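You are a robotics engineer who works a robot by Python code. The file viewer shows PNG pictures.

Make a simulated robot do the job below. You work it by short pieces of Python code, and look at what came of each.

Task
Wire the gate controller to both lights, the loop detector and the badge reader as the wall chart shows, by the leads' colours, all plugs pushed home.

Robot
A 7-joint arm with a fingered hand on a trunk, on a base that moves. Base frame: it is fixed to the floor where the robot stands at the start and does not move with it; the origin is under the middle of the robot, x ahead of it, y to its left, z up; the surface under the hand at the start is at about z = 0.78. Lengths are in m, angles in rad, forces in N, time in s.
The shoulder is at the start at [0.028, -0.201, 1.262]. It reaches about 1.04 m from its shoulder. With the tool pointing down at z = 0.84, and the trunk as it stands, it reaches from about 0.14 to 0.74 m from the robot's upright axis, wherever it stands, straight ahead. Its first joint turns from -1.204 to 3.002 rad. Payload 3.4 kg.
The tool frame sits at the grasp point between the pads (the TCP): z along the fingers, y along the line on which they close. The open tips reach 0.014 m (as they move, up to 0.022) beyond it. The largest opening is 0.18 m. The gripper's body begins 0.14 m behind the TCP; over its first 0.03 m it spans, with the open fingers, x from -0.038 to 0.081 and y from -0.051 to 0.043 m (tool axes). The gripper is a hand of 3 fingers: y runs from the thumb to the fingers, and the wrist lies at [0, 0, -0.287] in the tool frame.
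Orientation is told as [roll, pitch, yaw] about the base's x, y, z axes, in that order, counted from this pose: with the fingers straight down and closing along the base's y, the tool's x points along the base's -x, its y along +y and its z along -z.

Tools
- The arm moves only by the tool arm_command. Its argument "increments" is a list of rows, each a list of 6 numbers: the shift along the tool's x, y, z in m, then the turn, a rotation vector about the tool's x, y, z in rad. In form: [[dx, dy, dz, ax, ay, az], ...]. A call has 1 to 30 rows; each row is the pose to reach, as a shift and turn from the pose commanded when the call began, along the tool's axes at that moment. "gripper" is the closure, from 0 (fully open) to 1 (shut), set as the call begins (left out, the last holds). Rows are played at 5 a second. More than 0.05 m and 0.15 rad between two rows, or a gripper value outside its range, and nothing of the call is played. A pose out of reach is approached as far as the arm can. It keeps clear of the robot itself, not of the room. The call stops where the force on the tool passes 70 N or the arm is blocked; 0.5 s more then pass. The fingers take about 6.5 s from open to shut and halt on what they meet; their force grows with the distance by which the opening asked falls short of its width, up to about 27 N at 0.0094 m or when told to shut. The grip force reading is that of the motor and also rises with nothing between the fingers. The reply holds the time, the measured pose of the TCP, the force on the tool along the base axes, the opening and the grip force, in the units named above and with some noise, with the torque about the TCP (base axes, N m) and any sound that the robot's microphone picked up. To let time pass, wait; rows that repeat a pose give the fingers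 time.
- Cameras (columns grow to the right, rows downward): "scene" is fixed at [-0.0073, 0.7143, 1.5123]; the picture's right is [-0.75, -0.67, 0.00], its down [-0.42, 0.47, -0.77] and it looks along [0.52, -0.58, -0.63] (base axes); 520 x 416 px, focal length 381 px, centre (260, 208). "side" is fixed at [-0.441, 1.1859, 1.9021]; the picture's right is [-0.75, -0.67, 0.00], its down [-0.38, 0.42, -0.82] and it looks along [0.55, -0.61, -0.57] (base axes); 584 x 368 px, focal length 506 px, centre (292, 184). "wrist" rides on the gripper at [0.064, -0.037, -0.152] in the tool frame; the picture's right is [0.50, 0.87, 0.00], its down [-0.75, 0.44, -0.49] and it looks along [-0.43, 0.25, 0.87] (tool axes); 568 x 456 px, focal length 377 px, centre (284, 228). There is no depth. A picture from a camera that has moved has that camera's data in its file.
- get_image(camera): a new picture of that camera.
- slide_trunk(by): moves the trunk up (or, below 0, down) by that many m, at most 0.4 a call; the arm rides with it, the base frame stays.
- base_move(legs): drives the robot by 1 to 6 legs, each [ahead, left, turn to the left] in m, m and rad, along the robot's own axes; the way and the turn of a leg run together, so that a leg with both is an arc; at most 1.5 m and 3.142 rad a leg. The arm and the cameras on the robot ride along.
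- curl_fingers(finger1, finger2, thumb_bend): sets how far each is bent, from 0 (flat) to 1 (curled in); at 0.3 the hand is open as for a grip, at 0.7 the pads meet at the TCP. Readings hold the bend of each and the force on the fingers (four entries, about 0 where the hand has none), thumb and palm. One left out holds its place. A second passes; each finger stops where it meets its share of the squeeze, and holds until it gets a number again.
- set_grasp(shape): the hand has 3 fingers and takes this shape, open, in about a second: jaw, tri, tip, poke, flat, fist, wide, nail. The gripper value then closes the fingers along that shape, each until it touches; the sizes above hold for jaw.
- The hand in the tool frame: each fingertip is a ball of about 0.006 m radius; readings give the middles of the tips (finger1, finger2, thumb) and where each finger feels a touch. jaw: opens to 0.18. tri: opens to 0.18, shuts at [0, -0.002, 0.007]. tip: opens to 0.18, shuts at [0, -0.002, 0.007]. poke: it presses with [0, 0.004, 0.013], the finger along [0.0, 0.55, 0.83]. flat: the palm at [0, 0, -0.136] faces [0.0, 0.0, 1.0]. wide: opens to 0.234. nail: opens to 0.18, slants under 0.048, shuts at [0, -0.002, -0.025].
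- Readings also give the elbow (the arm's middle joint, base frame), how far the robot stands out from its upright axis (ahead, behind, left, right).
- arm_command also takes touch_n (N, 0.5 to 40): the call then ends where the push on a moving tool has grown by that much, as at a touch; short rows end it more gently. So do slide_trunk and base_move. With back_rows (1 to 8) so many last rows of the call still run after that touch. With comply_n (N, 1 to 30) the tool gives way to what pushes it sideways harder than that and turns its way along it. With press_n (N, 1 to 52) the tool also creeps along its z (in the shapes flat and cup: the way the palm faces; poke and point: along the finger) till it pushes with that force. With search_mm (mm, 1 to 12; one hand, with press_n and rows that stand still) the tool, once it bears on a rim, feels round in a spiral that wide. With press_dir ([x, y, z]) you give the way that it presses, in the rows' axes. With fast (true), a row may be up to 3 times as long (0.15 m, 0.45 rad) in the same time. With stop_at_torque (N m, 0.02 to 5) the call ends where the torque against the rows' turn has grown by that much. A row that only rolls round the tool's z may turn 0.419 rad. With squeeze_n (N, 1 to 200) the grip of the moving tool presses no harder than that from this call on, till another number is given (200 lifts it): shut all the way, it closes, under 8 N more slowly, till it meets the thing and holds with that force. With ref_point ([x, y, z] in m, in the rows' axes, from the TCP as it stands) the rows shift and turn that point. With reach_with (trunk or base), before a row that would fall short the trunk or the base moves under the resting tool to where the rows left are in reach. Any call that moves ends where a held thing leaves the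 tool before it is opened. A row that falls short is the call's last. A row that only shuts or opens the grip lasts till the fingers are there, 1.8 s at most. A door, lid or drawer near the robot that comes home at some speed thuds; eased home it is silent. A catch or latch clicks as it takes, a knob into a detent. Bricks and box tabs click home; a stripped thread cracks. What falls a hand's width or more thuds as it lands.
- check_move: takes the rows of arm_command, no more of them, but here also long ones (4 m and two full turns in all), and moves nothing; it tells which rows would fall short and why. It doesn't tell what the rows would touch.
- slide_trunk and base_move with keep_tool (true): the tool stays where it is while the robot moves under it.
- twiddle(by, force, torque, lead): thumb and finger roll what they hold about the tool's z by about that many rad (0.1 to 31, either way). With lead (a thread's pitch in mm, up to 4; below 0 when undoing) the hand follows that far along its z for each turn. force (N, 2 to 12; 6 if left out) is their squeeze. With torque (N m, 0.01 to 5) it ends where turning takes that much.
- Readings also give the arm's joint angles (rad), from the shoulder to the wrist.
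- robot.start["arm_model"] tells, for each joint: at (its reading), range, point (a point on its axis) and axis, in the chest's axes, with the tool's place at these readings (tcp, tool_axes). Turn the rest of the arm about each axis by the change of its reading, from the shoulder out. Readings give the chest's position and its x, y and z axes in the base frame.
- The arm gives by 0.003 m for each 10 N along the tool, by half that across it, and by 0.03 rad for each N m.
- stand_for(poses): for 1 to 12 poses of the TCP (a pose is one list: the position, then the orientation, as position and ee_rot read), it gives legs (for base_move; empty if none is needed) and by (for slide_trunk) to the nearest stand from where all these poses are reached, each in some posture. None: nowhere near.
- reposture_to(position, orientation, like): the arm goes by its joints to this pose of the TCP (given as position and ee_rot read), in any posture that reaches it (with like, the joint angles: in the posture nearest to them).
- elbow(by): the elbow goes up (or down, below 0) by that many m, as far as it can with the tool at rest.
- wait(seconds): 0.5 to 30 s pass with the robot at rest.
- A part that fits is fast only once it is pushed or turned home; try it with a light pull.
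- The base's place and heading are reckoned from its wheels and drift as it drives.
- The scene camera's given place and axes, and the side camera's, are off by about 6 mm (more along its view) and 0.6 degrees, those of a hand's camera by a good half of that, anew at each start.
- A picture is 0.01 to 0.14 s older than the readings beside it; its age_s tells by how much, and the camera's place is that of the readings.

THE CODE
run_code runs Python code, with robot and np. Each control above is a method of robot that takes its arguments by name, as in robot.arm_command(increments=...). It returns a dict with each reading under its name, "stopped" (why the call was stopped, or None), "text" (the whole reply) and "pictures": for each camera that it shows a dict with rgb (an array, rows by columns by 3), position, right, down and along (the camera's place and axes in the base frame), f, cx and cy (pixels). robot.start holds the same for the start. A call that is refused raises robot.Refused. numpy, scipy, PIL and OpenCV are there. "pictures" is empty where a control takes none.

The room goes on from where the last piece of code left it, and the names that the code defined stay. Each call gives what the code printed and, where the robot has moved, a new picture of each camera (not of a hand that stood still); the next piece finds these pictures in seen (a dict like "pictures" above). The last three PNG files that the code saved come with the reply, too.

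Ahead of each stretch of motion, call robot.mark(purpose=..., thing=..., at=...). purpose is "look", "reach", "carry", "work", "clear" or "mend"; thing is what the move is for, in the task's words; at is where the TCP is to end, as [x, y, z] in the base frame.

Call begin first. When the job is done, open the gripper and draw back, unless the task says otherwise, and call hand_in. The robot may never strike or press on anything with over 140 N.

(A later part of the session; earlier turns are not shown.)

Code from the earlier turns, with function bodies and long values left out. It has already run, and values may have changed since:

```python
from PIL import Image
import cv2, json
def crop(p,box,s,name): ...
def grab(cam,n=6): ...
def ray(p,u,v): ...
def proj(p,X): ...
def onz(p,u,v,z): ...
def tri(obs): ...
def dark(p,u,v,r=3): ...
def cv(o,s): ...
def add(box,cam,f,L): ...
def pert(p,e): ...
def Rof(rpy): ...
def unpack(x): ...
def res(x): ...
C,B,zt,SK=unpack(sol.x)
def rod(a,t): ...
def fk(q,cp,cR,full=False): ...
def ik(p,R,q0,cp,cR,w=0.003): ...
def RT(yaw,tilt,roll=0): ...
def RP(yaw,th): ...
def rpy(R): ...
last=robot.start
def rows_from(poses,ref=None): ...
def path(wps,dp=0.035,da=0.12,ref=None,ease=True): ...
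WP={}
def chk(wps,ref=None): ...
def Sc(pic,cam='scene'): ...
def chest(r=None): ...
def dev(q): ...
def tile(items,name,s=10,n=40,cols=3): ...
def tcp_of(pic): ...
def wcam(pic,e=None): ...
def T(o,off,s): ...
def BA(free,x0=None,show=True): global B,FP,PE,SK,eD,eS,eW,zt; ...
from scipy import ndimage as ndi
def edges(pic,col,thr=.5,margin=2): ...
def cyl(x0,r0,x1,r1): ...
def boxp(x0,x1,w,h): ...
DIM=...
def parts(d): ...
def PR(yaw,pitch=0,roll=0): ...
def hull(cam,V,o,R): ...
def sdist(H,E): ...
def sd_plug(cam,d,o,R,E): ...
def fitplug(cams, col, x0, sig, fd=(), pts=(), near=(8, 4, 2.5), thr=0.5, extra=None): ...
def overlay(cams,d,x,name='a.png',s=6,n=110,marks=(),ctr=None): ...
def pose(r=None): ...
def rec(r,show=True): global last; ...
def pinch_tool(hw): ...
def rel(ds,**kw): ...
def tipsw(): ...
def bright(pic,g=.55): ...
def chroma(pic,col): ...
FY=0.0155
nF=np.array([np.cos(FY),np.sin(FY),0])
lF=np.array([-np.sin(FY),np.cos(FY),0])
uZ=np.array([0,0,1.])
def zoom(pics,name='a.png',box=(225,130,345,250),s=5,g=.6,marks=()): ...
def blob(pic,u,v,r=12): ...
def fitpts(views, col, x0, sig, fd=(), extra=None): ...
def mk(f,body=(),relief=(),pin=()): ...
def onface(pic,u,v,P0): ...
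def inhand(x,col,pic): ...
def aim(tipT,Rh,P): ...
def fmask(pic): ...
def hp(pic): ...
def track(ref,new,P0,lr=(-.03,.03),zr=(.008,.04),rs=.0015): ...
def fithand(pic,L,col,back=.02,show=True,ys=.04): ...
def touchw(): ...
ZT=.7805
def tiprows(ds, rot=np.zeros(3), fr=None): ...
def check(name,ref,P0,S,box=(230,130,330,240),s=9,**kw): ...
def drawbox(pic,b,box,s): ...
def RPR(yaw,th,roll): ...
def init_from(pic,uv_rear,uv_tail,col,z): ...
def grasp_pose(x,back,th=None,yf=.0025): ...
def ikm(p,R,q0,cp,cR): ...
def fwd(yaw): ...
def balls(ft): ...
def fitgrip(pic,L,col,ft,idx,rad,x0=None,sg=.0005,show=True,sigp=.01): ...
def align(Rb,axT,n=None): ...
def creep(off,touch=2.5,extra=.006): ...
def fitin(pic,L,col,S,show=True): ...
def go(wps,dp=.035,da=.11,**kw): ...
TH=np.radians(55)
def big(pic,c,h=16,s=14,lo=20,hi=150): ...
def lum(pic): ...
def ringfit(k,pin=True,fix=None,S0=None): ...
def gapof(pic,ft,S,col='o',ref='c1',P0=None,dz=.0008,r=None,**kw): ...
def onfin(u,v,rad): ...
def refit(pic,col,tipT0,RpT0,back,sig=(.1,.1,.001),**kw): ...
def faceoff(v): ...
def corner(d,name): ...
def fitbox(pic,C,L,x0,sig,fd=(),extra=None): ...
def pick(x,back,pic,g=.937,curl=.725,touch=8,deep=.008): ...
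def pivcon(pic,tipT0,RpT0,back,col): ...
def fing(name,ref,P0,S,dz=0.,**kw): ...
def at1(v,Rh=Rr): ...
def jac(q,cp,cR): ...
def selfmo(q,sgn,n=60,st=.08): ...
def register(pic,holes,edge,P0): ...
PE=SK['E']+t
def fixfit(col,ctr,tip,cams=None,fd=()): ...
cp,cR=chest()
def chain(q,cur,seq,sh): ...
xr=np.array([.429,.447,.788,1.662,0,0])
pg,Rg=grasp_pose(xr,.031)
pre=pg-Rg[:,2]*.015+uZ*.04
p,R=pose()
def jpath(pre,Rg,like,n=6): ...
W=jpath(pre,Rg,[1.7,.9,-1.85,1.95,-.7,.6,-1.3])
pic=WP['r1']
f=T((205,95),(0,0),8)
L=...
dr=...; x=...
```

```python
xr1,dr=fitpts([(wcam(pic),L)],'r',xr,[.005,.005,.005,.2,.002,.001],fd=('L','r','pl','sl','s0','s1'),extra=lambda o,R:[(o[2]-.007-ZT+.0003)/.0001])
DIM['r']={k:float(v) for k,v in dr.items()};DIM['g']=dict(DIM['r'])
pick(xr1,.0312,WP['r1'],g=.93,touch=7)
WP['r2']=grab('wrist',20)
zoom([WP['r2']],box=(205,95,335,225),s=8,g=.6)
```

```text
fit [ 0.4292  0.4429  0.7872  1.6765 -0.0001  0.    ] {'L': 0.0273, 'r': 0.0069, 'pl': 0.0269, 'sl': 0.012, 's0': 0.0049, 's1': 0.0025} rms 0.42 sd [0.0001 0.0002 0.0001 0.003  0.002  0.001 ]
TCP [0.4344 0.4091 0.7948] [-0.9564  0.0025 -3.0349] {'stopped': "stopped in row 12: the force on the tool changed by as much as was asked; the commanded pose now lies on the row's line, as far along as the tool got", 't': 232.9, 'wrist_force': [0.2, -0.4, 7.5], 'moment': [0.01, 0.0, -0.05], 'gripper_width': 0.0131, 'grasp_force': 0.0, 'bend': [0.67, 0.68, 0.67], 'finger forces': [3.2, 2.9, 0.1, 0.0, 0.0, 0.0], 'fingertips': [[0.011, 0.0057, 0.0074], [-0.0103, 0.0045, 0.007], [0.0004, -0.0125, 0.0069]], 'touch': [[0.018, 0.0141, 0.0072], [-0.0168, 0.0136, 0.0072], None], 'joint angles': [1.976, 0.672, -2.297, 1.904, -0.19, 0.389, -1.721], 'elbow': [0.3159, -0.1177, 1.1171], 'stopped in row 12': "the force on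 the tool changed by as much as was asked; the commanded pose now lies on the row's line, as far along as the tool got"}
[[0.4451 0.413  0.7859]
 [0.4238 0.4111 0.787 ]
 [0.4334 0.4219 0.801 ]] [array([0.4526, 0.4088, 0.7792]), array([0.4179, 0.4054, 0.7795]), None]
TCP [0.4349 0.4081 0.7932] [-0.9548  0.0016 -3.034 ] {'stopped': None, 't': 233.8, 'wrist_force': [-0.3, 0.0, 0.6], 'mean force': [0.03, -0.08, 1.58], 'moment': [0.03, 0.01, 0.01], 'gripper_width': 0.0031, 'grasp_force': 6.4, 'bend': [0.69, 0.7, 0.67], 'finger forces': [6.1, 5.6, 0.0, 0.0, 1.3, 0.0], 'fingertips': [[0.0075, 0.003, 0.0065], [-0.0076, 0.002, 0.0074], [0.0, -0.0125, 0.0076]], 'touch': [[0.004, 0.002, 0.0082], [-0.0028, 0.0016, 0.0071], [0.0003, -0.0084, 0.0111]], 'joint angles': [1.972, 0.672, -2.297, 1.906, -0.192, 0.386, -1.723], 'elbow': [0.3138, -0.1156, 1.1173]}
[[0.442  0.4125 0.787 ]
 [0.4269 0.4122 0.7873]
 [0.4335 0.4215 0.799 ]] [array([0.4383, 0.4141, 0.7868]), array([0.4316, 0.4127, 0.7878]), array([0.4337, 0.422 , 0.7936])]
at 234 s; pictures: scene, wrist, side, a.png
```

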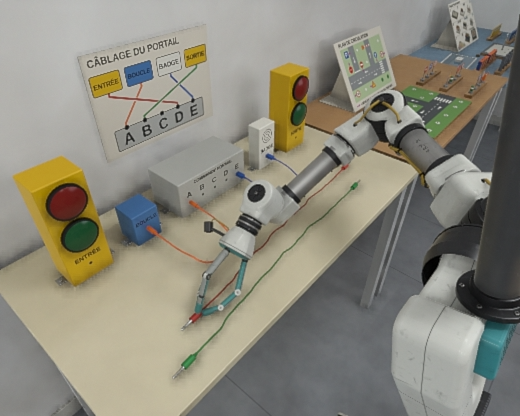

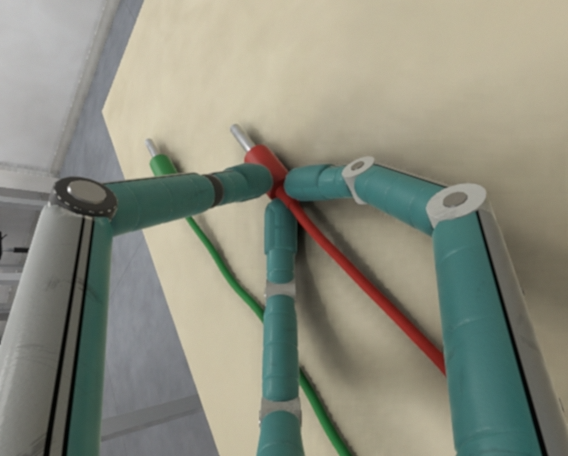

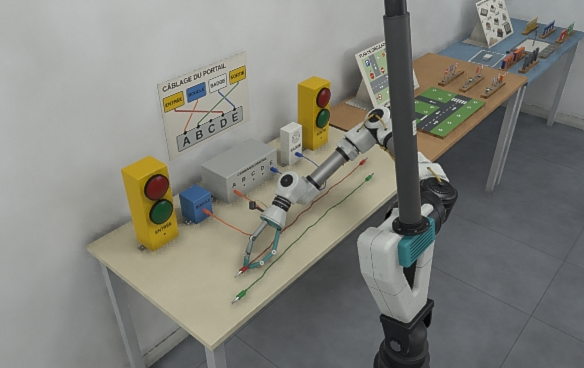

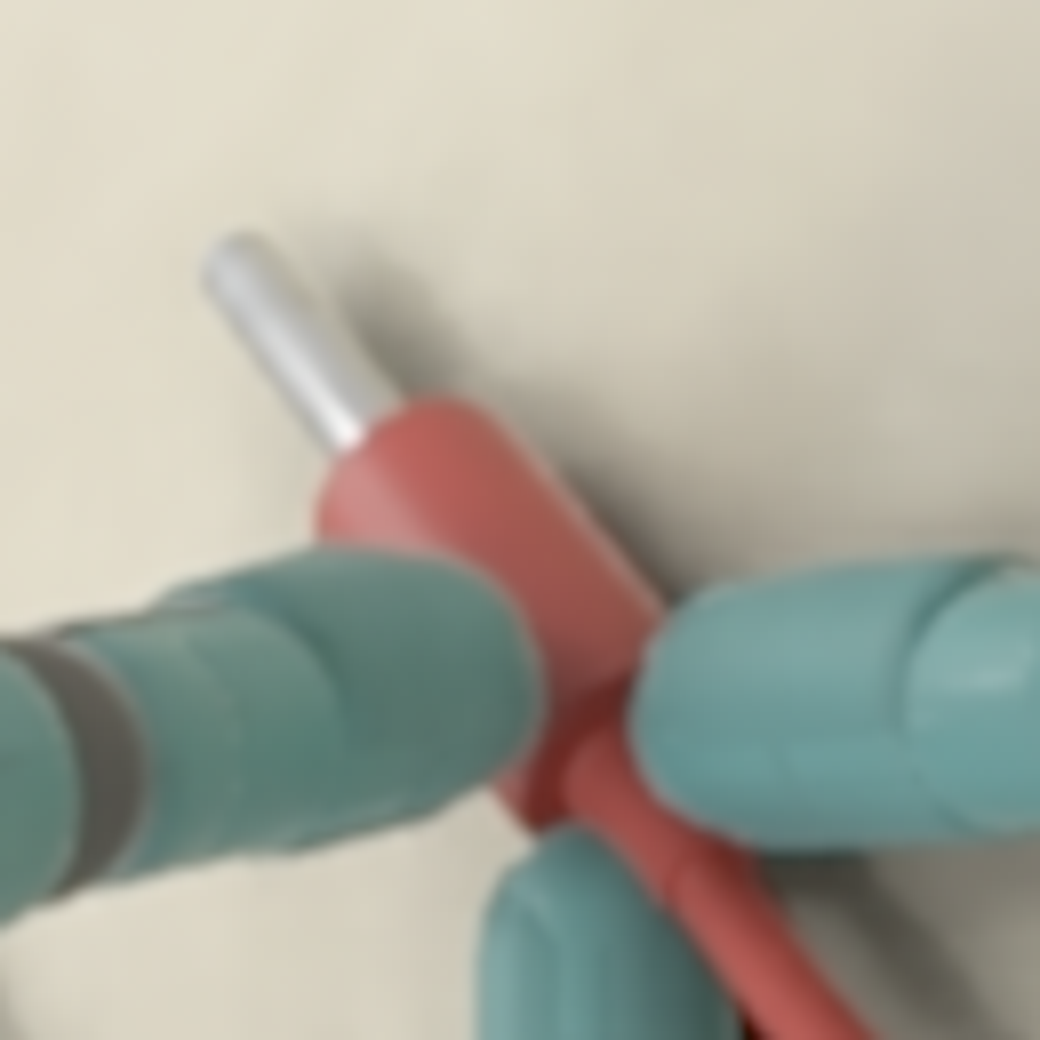

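```python
rec(robot.curl_fingers(thumb_bend=.655))
WP['r2']=pic=grab('wrist',20)
L=mk(f,body=[(316,520),(322,482),(360,438),(400,406),(440,394),(478,405),(530,462),(590,528),(660,610),(500,795),(530,828)],relief=[(660,905),(752,862)],pin=[(201,272),(213,245),(243,229),(265,239),(218,305),(275,375),(332,445),(372,362),(400,398)])
xr2,_=fitpts([(wcam(pic),L)],'r',xr1,[.005,.005,.005,.2,.02,.001],extra=lambda o,R:[(o[2]-.007-ZT+.0003)/.0002])
overlay([wcam(pic)],DIM['r'],xr2,s=7,n=140)
tipT,RpT=inhand(xr2,'r',pic);print(tipT);p,R=pose();print([PR(*xr2[3:]).T@(p+R@a-xr2[:3]) for a in balls(last['fingertips'])])
```

```text
TCP [0.435  0.4081 0.793 ] [-0.9545  0.0015 -3.034 ] {'stopped': None, 't': 234.7, 'wrist_force': [-0.1, -0.3, 1.1], 'mean force': [-0.06, -0.08, 0.18], 'moment': [0.01, 0.01, -0.03], 'gripper_width': 0.0079, 'grasp_force': 5.9, 'bend': [0.69, 0.7, 0.65], 'finger forces': [5.9, 5.9, 0.0, 0.0, 0.0, 0.0], 'fingertips': [[0.0075, 0.003, 0.0065], [-0.0076, 0.002, 0.0074], [0.0, -0.0188, 0.0079]], 'touch': [[0.0041, 0.0026, 0.0065], [-0.0032, 0.0021, 0.0071], None], 'joint angles': [1.972, 0.672, -2.297, 1.906, -0.192, 0.386, -1.723], 'elbow': [0.3138, -0.1156, 1.1173]}
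fit [ 0.432   0.4453  0.7872  1.6453 -0.0076  0.    ] {} rms 0.57 sd [0.0001 0.0003 0.0002 0.0047 0.0064 0.001 ]
[ 0.0019 -0.0322  0.0559]
[array([-0.0332, -0.009 , -0.0017]), array([-0.0325,  0.0089, -0.0015]), array([-0.0185,  0.0004,  0.0173])]
at 235 s; pictures: scene, wrist, side, a.png
```

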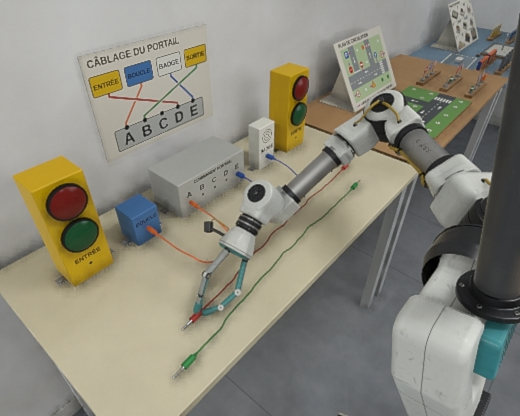

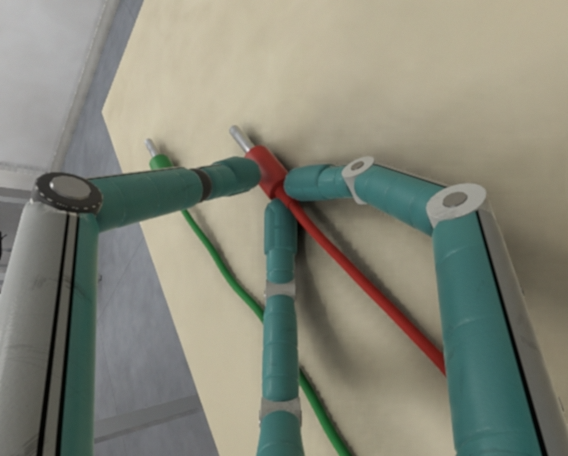

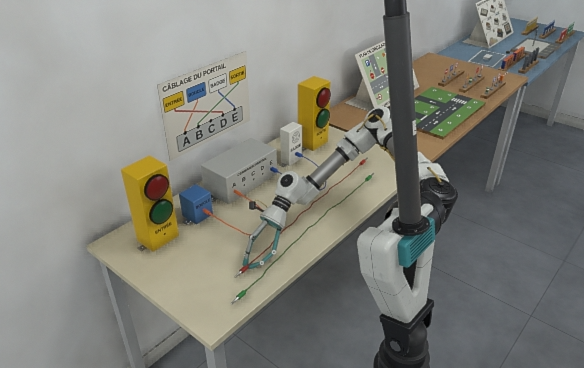

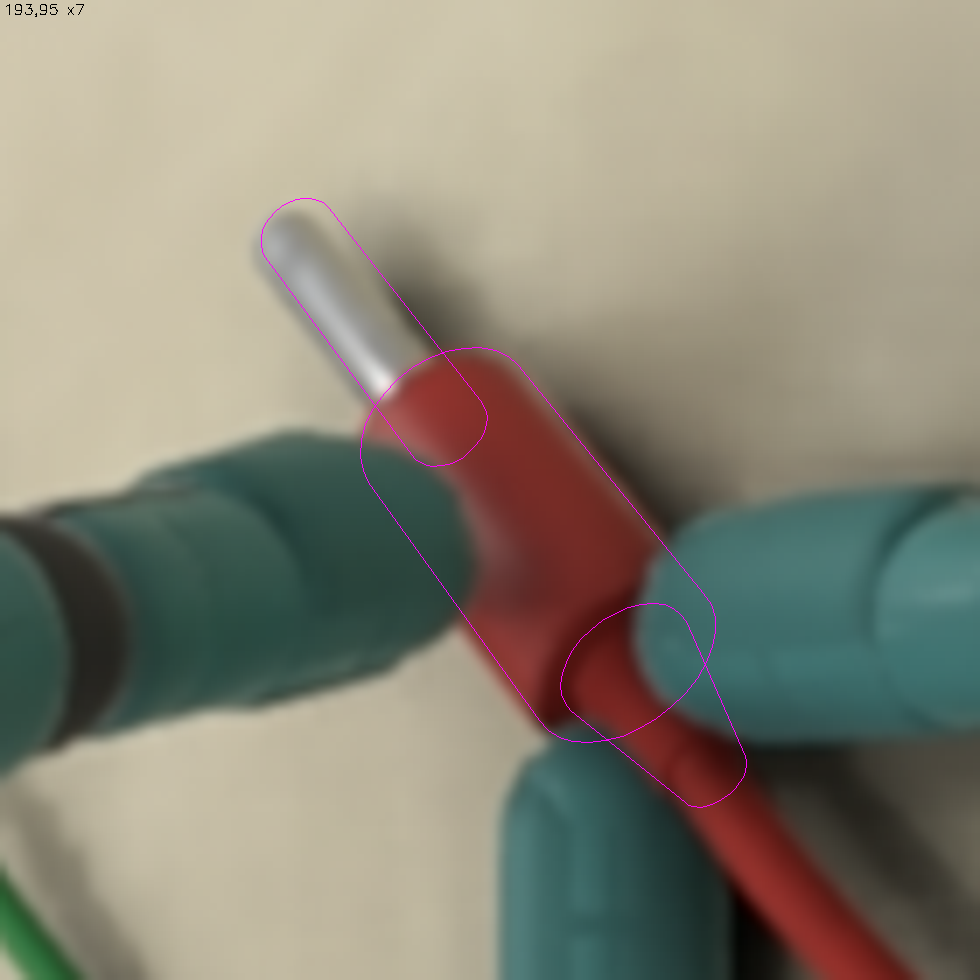

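```python
p,R=pose();Rs_=RP(FY+.015,TH);tgt=SK['ENT']+[0,-.003,.001]-nF*.02-Rs_@tipT
robot.mark(purpose='carry',thing='red plug, to the entry light (ENTRÉE)',at=[float(a) for a in tgt])
r=go([(p+[0,.003,.014],R),(np.array([.47,.485,.825]),RP(1.15,TH)),(np.array([.56,.515,.832]),RP(.45,TH)),(tgt-nF*.012,RP(.06,TH)),(tgt,Rs_)],dp=.016,da=.075)
WP['r3']=grab('wrist',20)
zoom([WP['r3']],box=(185,75,335,225),s=7,g=.7,marks=[SK['ENT'],last['p']+last['R']@tipT])
```

```text
TCP [0.6355 0.5167 0.8307] [-0.9559 -0.0051  1.5974] {'stopped': None, 't': 240.1, 'wrist_force': [-0.9, 0.1, -0.4], 'moment': [-0.02, -0.01, 0.02], 'gripper_width': 0.0078, 'grasp_force': 5.8, 'bend': [0.69, 0.7, 0.65], 'finger forces': [5.7, 5.9, 0.1, 0.0, 0.1, 0.1], 'fingertips': [[0.0075, 0.003, 0.0065], [-0.0076, 0.002, 0.0074], [0.0, -0.0188, 0.0079]], 'touch': [[0.0037, 0.0023, 0.007], [-0.0037, 0.0024, 0.0082], None], 'joint angles': [2.012, -0.115, -2.128, 1.707, 0.75, -1.318, -1.012], 'elbow': [0.376, 0.1752, 1.1439]}
at 240 s; pictures: scene, wrist, side, a.png
```

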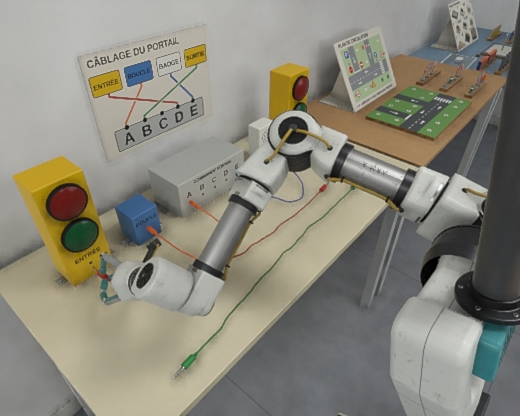

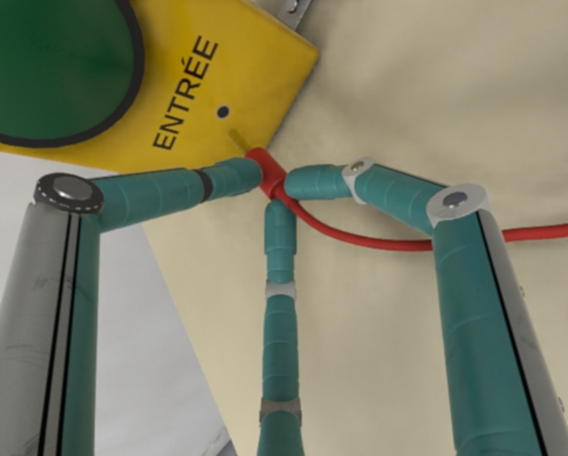

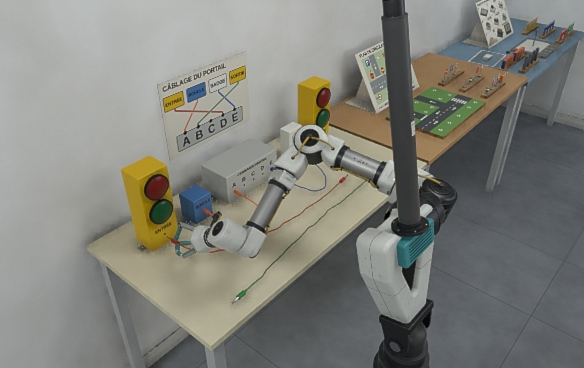

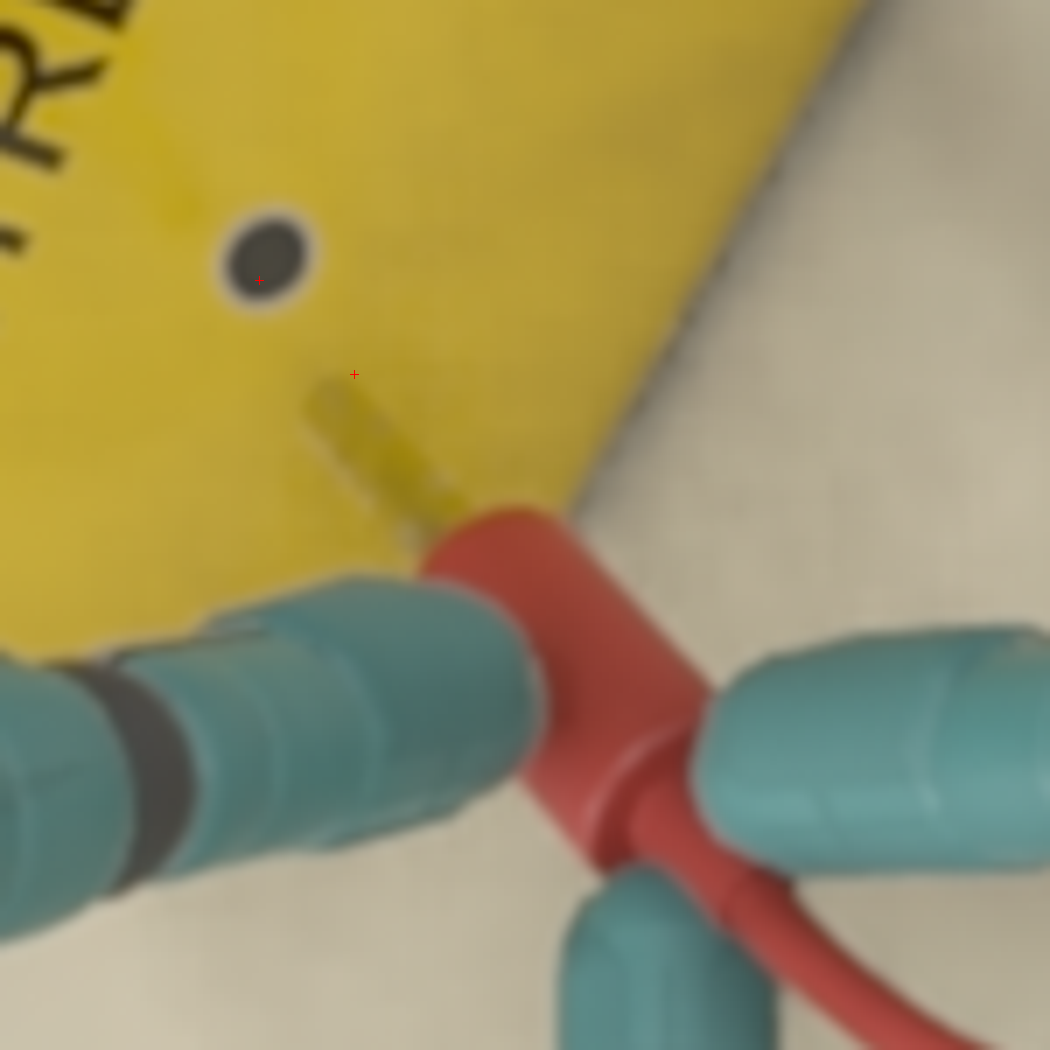

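```python
WP['r3']=pic=grab('wrist',40)
def enh(pic,box,s,name='b.png',marks=()):
    a=pic['f32'][box[1]:box[3],box[0]:box[2]];Y=a@np.array([.299,.587,.114]);m=np.median(Y);Y=cv2.resize(Y.astype(np.float32),None,fx=s,fy=s,interpolation=cv2.INTER_CUBIC)
    im=np.dstack([np.clip((Y-m)*5+140,0,255).astype(np.uint8)]*3).copy()
    for k in marks: cv2.polylines(im,[np.round((k-box[:2])*s-.5).astype(np.int32)],True,(255,0,255),1)
    Image.fromarray(im).save(name)
enh(pic,(210,100,280,170),14)
f=T((185,75),(0,0),7)
L=mk(f,body=[(421,572),(445,540),(480,515),(520,505),(556,517),(600,565),(650,620),(705,682),(522,778),(560,825),(595,865)],relief=[(720,918),(790,885)],pin=[(302,408),(315,382),(345,372),(320,440),(370,497),(412,545)])
x0,ex=pivcon(pic,tipT,RpT,.033,'r')
xr3,_=fitpts([(wcam(pic),L)],'r',x0,[.005,.005,.005,.1,.1,.001],extra=ex)
overlay([wcam(pic)],DIM['r'],xr3,s=7,n=140)
holes={'ENT':blob(pic,223,112,r=11)}
t=register(pic,holes,[f(860,35),f(770,190),f(680,345),f(590,497)],SK['ENT'])
PN=SK['ENT']+t;skN=onface(pic,*holes['ENT'],PN)
for uv in [(319,50),(262,10),(60,162),(20,155),(120,171)]: print(faceoff(onface(pic,*uv,PN)-skN))
```

```text
fit [ 0.6728  0.5183  0.8247  0.0359 -0.012   0.0067] {} rms 0.44 sd [0.0002 0.0001 0.0002 0.004  0.0051 0.001 ]
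shift [-0.0058 -0.0032  0.0028] res [ 0.8  0.4 -0.6 -0.6 -0.6 -0.1 -1.9 -1.1  0.9] sd [0.0011 0.0004 0.0009]
[ 0.     -0.0535 -0.0388]
[ 0.     -0.055   0.0059]
[-0.      0.0512  0.0706]
[0.     0.0512 0.087 ]
[0.     0.0503 0.0417]
at 240 s; pictures: b.png, a.png
```

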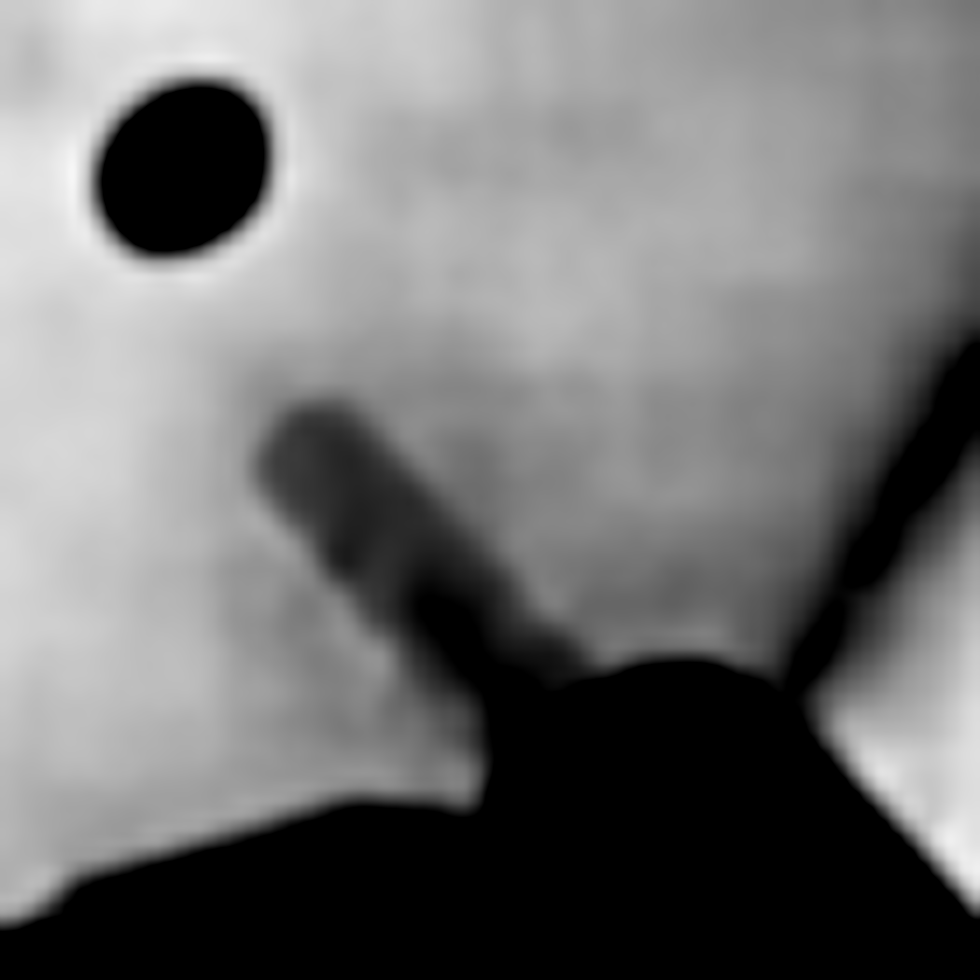

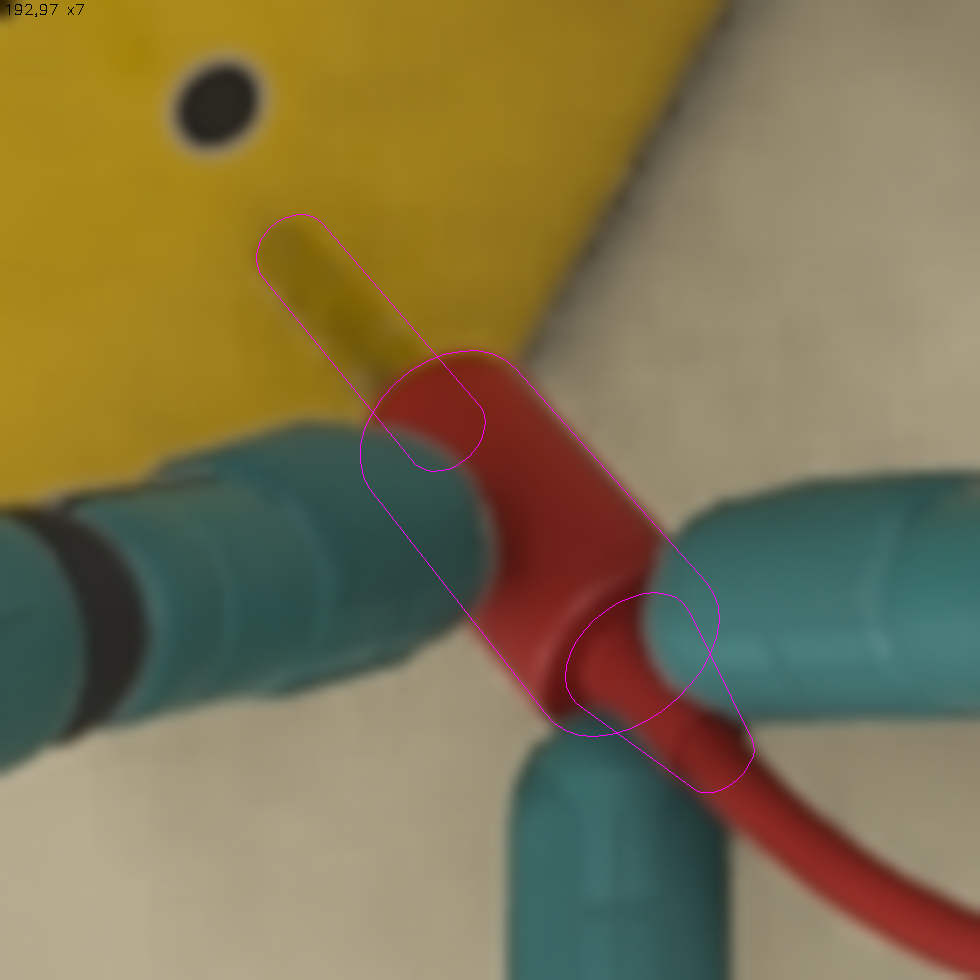

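```python
tipT,RpT=inhand(xr3,'r',pic)
sc=grab('scene',30);sd=grab('side',30)
overlay([Sc(sc),Sc(sd,'side')],DIM['r'],xr3+[0.001,.002,0,0,0,0],s=16,n=40,marks=[SK['ENT']])
for dx in (0,-.002,-.004): 
    s_=onface(pic,*holes['ENT'],SK['ENT']+[dx,0,0]);print(dx,s_-SK['ENT'],faceoff(tcp_of(pic)[0]+tcp_of(pic)[1]@tipT-s_))
# disc area as a scale
def discr(pic,uv,P0):
    c=wcam(pic);S=onface(pic,*uv,P0);an=np.linspace(0,6.283,48,endpoint=False);rs=np.arange(0,.0046,.00005)
    X=S+rs[:,None,None]*(np.cos(an)[None,:,None]*lF+np.sin(an)[None,:,None]*uZ);U=proj(c,X.reshape(-1,3));v=ndi.map_coordinates(lum(pic),[U[:,1]-.5,U[:,0]-.5],order=3).reshape(len(rs),-1).mean(1)
    lo,hi=v[:30].mean(),v[-8:].mean();i=np.argmax(v>(lo+hi)/2);return round(np.interp((lo+hi)/2,v[i-1:i+1],rs[i-1:i+1])*1e3,3),round(lo),round(hi)
print(discr(pic,holes['ENT'],SK['ENT']))
for k,uv,P0 in [('o3',(285,46),SK['B']),('o4',(294,58),SK['B']),('o7',(310,69),SK['B']),('b19',(215,230),PE),('b15',(211.5,221.5),PE),('b19',(182,289),PE)]: print(k,discr(WP[k],blob(WP[k],*uv,r=11),P0))
```

```text
0 [ 0.     -0.0019  0.0003] [-0.0203  0.0023  0.0014]
-0.002 [-0.002  -0.0026  0.0016] [-0.0183  0.003   0.    ]
-0.004 [-0.0039 -0.0033  0.0029] [-0.0163  0.0036 -0.0013]
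(np.float64(3.529), 40, 124)
o3 (np.float64(3.551), 36, 127)
o4 (np.float64(3.574), 36, 126)
o7 (np.float64(3.554), 33, 116)
b19 (np.float64(3.484), 42, 117)
b15 (np.float64(3.482), 44, 124)
b19 (np.float64(3.39), 44, 126)
at 240 s; pictures: a.png
```

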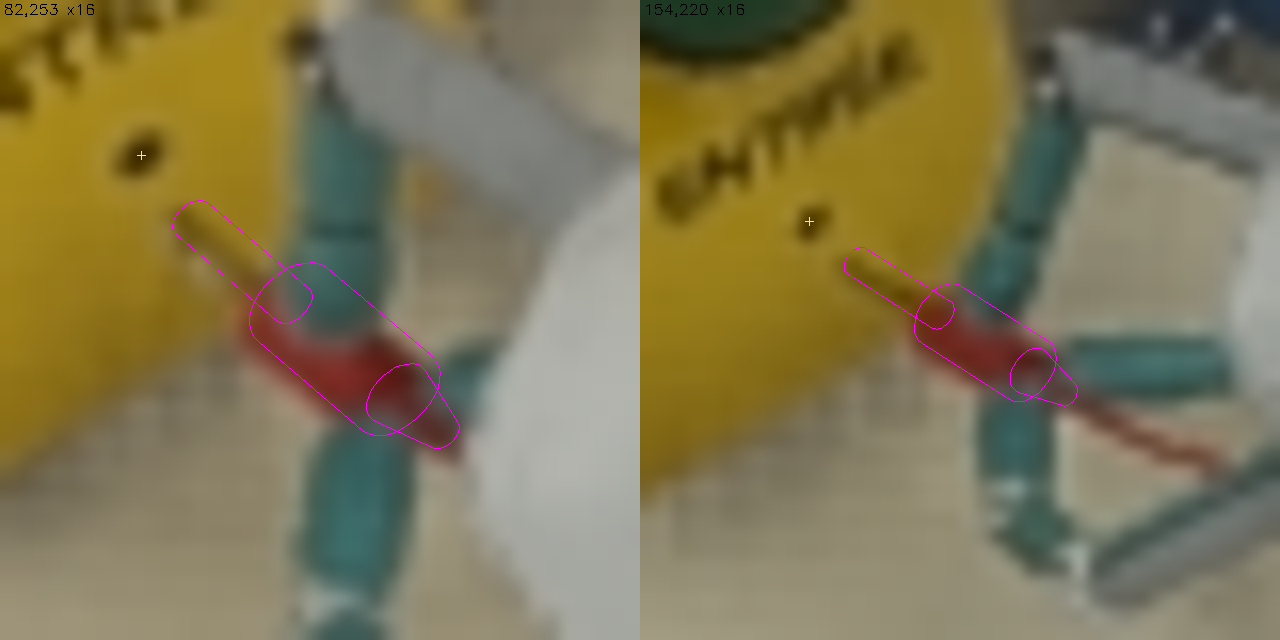

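```python
PN=SK['ENT']+[-.002,0,0];skN=onface(pic,*holes['ENT'],PN);PN=skN.copy();off=faceoff(tcp_of(pic)[0]+tcp_of(pic)[1]@tipT-skN)
robot.mark(purpose='work',thing='red plug into the entry light (ENTRÉE)',at=[.682,.515,.832])
d=-lF*off[1]-uZ*off[2]+nF*(-off[0]-.005)
rel(tiprows([d*s for s in (.3,.6,.85,1)],rot=-uZ*.019-lF*.01,fr=[.4,.8,1]))
kwN=dict(lr=(-.04,.045),zr=(.009,.06))
off=check('r4','r3',PN,skN,box=(205,100,285,180),s=11,**kwN);v0=fing('r4','r3',PN,skN,dz=-.0016,**kwN)
```

```text
TCP [0.6493 0.5142 0.8299] [-0.9666 -0.0049  1.5793] {'stopped': None, 't': 241.4, 'wrist_force': [-0.2, -0.1, -0.6], 'moment': [-0.01, -0.01, -0.02], 'gripper_width': 0.0078, 'grasp_force': 5.8, 'bend': [0.69, 0.7, 0.65], 'finger forces': [5.7, 5.9, 0.1, 0.0, 0.0, 0.0], 'fingertips': [[0.0075, 0.003, 0.0065], [-0.0076, 0.002, 0.0074], [0.0, -0.0188, 0.0079]], 'touch': [[0.0039, 0.0019, 0.0066], [-0.0036, 0.0022, 0.0081], None], 'joint angles': [2.002, -0.122, -2.133, 1.665, 0.749, -1.309, -1.019], 'elbow': [0.3744, 0.1793, 1.1446]}
tip-socket (in,left,up) if unslipped [-0.0048 -0.0006  0.0005] e [-0.0004  0.0004  0.001   0.0025  0.0078 -0.0019] 0.11
fingers mid - socket [-0.0645 -0.0008  0.001 ] pitch_up -0.016 yaw 0.013
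at 241 s; pictures: scene, wrist, side, a.png
```

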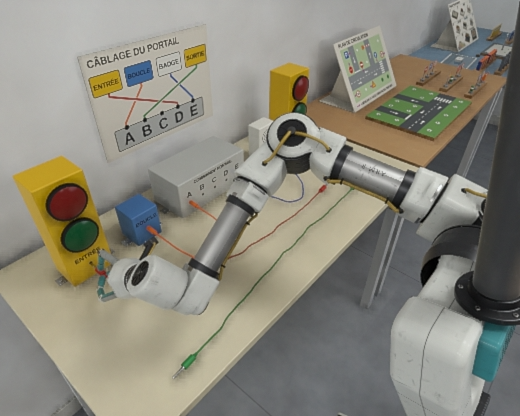

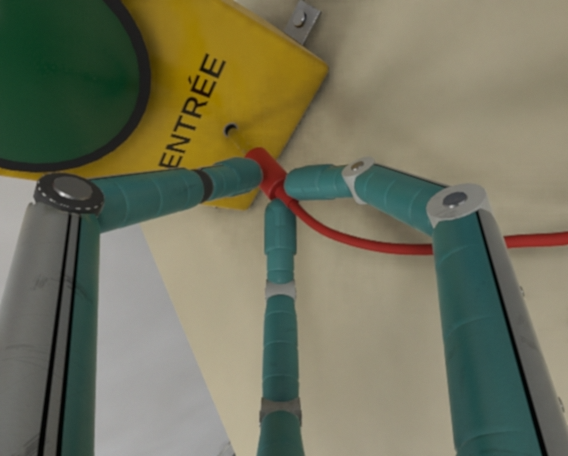

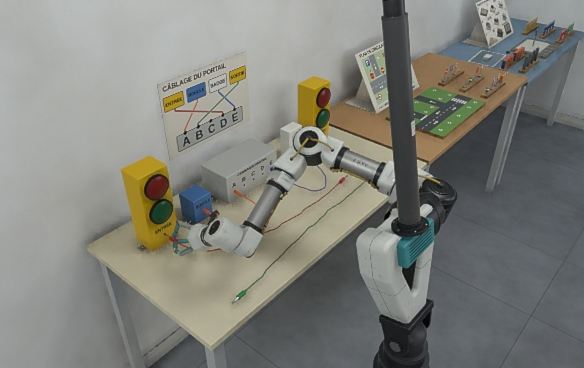

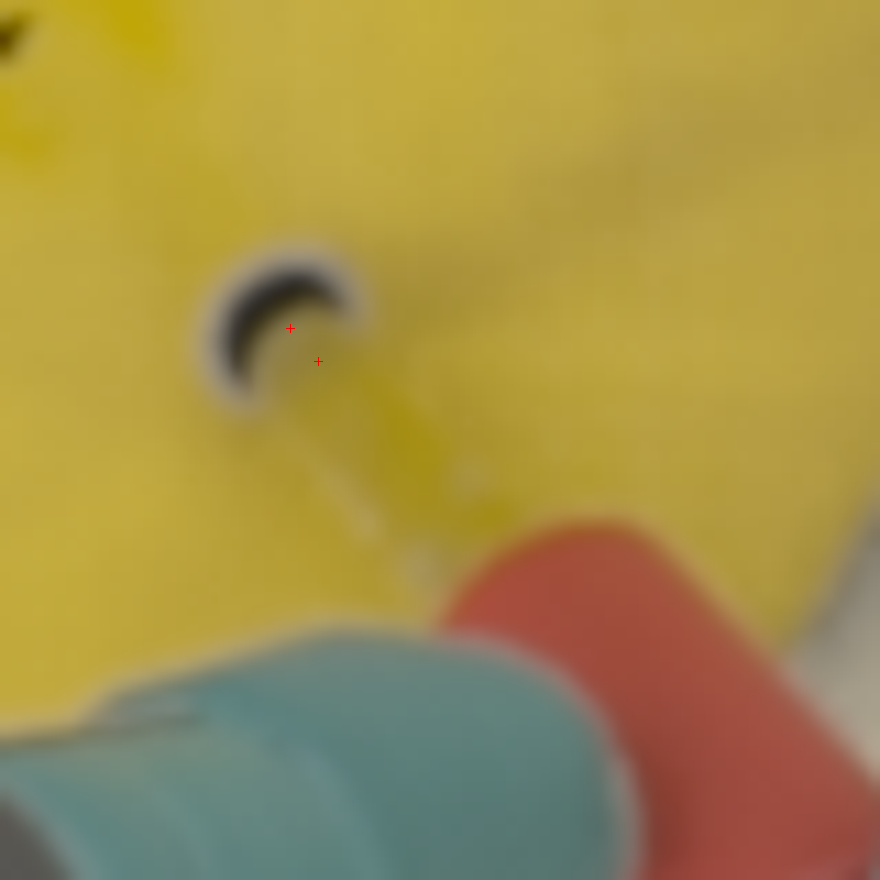

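```python
kwN=dict(lr=(-.04,.04),zr=(.008,.036))
off=check('r4','r3',PN,skN,box=(205,100,285,180),s=11,**kwN)
lat=(-lF*off[1]-uZ*off[2])*.7
rel([lat+nF*s for s in np.arange(.0015,.0141,.0015)],touch_n=2.5)
off=check('r5','r3',PN,skN,box=(205,100,285,180),s=11,**kwN);v=fing('r5','r3',PN,skN,dz=-.0016,**kwN)
```

```text
tip-socket (in,left,up) if unslipped [-0.0045 -0.0006  0.0003] e [-0.0001  0.0004  0.0004  0.0018  0.0003 -0.0011] 0.09
TCP [0.6611 0.5162 0.8293] [-0.9675 -0.0043  1.58  ] {'stopped': None, 't': 243.6, 'wrist_force': [-2.3, 0.1, 0.2], 'moment': [0.07, 0.01, -0.02], 'gripper_width': 0.0078, 'grasp_force': 5.8, 'bend': [0.69, 0.7, 0.65], 'finger forces': [6.3, 6.2, 0.0, 0.1, 0.0, 0.0], 'fingertips': [[0.0075, 0.003, 0.0065], [-0.0076, 0.002, 0.0074], [0.0, -0.0188, 0.0079]], 'touch': [[0.0046, 0.0025, 0.0074], [-0.0042, 0.0014, 0.0069], None], 'joint angles': [1.993, -0.127, -2.136, 1.625, 0.75, -1.283, -1.042], 'elbow': [0.3734, 0.1797, 1.1401]}
tip-socket (in,left,up) if unslipped [ 0.0073  0.0008 -0.0006] e [-0.     -0.      0.0002  0.0014  0.0013 -0.0011] 0.12
fingers mid - socket [-0.0524  0.0005 -0.0005] pitch_up 0.009 yaw -0.009
at 244 s; pictures: scene, wrist, side, a.png
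```

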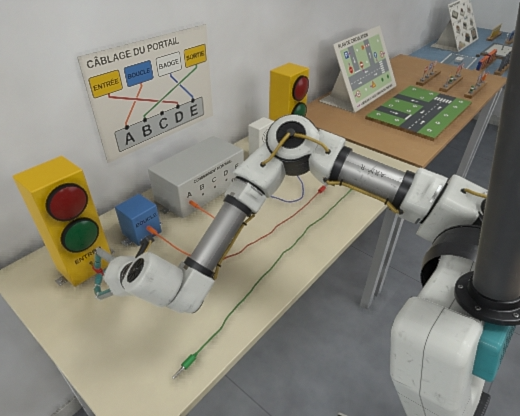

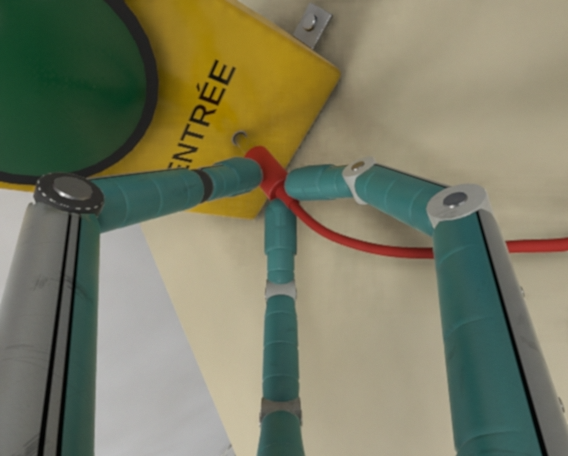

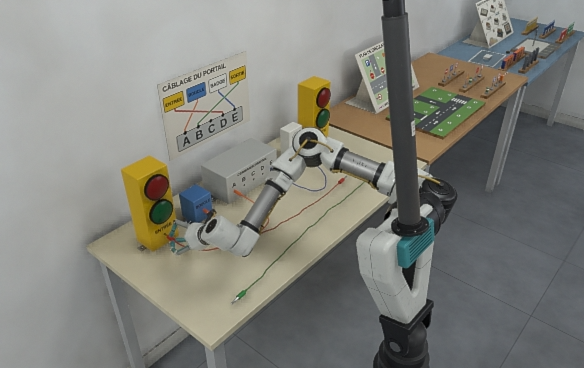

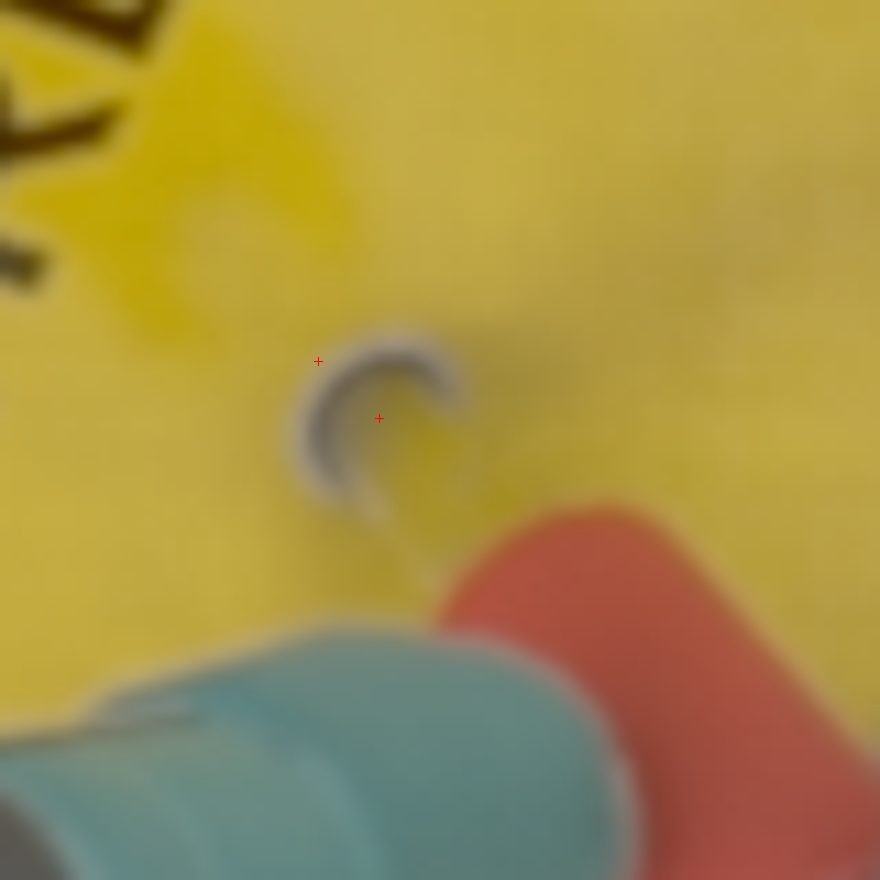

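```python
rel([nF*s+uZ*u-lF*l for s,u,l in [(.003,.0008,.0006),(.006,.0013,.0008),(.009,.0017,.0009),(.009,.0017,.0009),(.009,.0017,.0009)]])
off=check('r6','r3',PN,skN,box=(215,110,295,190),s=11,**kwN);v=fing('r6','r3',PN,skN,dz=-.0016,**kwN)
```

```text
TCP [0.6686 0.5156 0.8319] [-0.9651 -0.0046  1.5808] {'stopped': None, 't': 244.7, 'wrist_force': [-3.9, 0.1, -0.1], 'mean force': [-4.77, -0.18, -0.42], 'moment': [-0.01, 0.04, 0.02], 'gripper_width': 0.0091, 'grasp_force': 7.4, 'bend': [0.69, 0.69, 0.65], 'finger forces': [7.3, 7.6, 0.0, 0.0, 0.0, 0.1], 'fingertips': [[0.0085, 0.0044, 0.0076], [-0.0072, 0.0029, 0.0073], [0.0, -0.0188, 0.0079]], 'touch': [[0.0044, 0.0033, 0.0079], [-0.0035, 0.0026, 0.008], None], 'joint angles': [1.991, -0.124, -2.135, 1.602, 0.756, -1.267, -1.061], 'elbow': [0.3711, 0.1806, 1.1392]}
tip-socket (in,left,up) if unslipped [ 0.0155 -0.0002  0.0019] e [ 0.0006 -0.0003  0.0001  0.0017  0.0012 -0.0016] 0.13
fingers mid - socket [-0.0445 -0.0012  0.0009] pitch_up -0.02 yaw 0.027
at 245 s; pictures: scene, wrist, side, a.png
```

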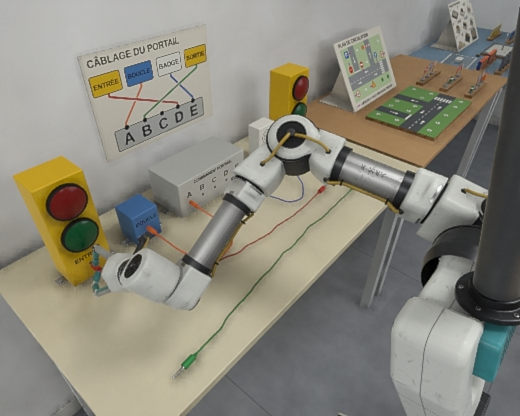

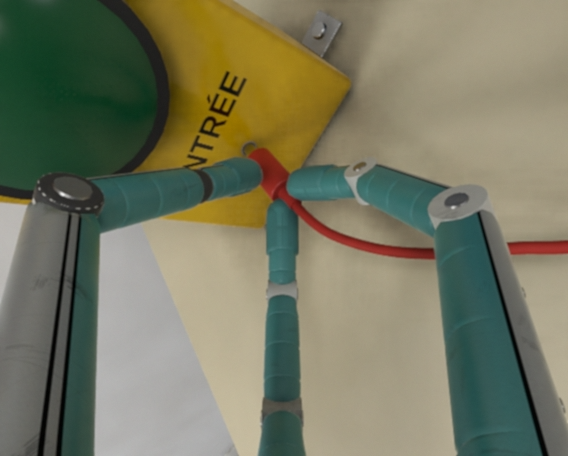

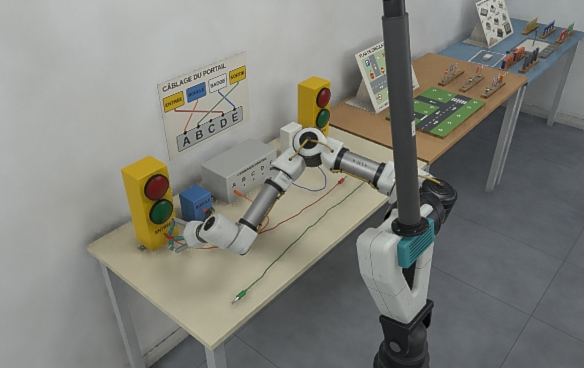

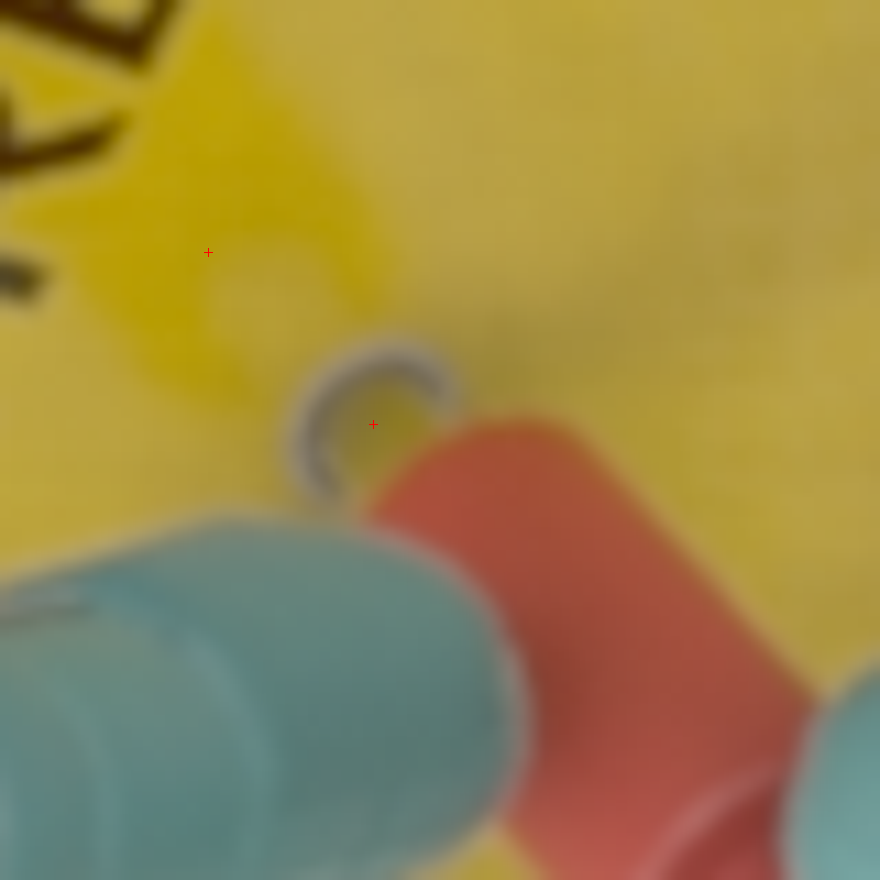

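```python
rel([nF*s+uZ*u-lF*l for s,u,l in [(.003,-.0003,-.0003),(.006,-.0001,-.0003),(.009,.0005,-.0003),(.012,.0011,-.0002),(.015,.0016,0),(.018,.0019,0),(.020,.0021,0),(.020,.0021,0),(.020,.0021,0)]])
off=check('r7','r3',PN,skN,box=(225,125,305,205),s=11,**kwN);v=fing('r7','r3',PN,skN,dz=-.0016,**kwN)
```

```text
TCP [0.6838 0.5155 0.8336] [-0.963  -0.0044  1.5861] {'stopped': None, 't': 246.6, 'wrist_force': [-14.8, -1.1, 1.7], 'mean force': [-14.23, -1.15, 0.34], 'moment': [-0.02, 0.13, -0.01], 'gripper_width': 0.0112, 'grasp_force': 11.4, 'bend': [0.68, 0.69, 0.66], 'finger forces': [11.7, 11.2, 0.0, 0.0, 0.0, 0.0], 'fingertips': [[0.0078, 0.007, 0.0082], [-0.008, 0.0065, 0.0064], [0.0002, -0.0183, 0.0081]], 'touch': [[0.0057, 0.0061, 0.009], [-0.0042, 0.0051, 0.0088], None], 'joint angles': [1.995, -0.133, -2.147, 1.552, 0.77, -1.22, -1.087], 'elbow': [0.373, 0.1802, 1.1382], 'heard': 'snap'}
tip-socket (in,left,up) if unslipped [0.0301 0.0013 0.0036] e [ 0.      0.0011  0.0002  0.0018  0.0006 -0.0018] 0.16
fingers mid - socket [-0.0317  0.0007  0.0002] pitch_up -0.006 yaw -0.022
at 247 s; pictures: scene, wrist, side, a.png
```

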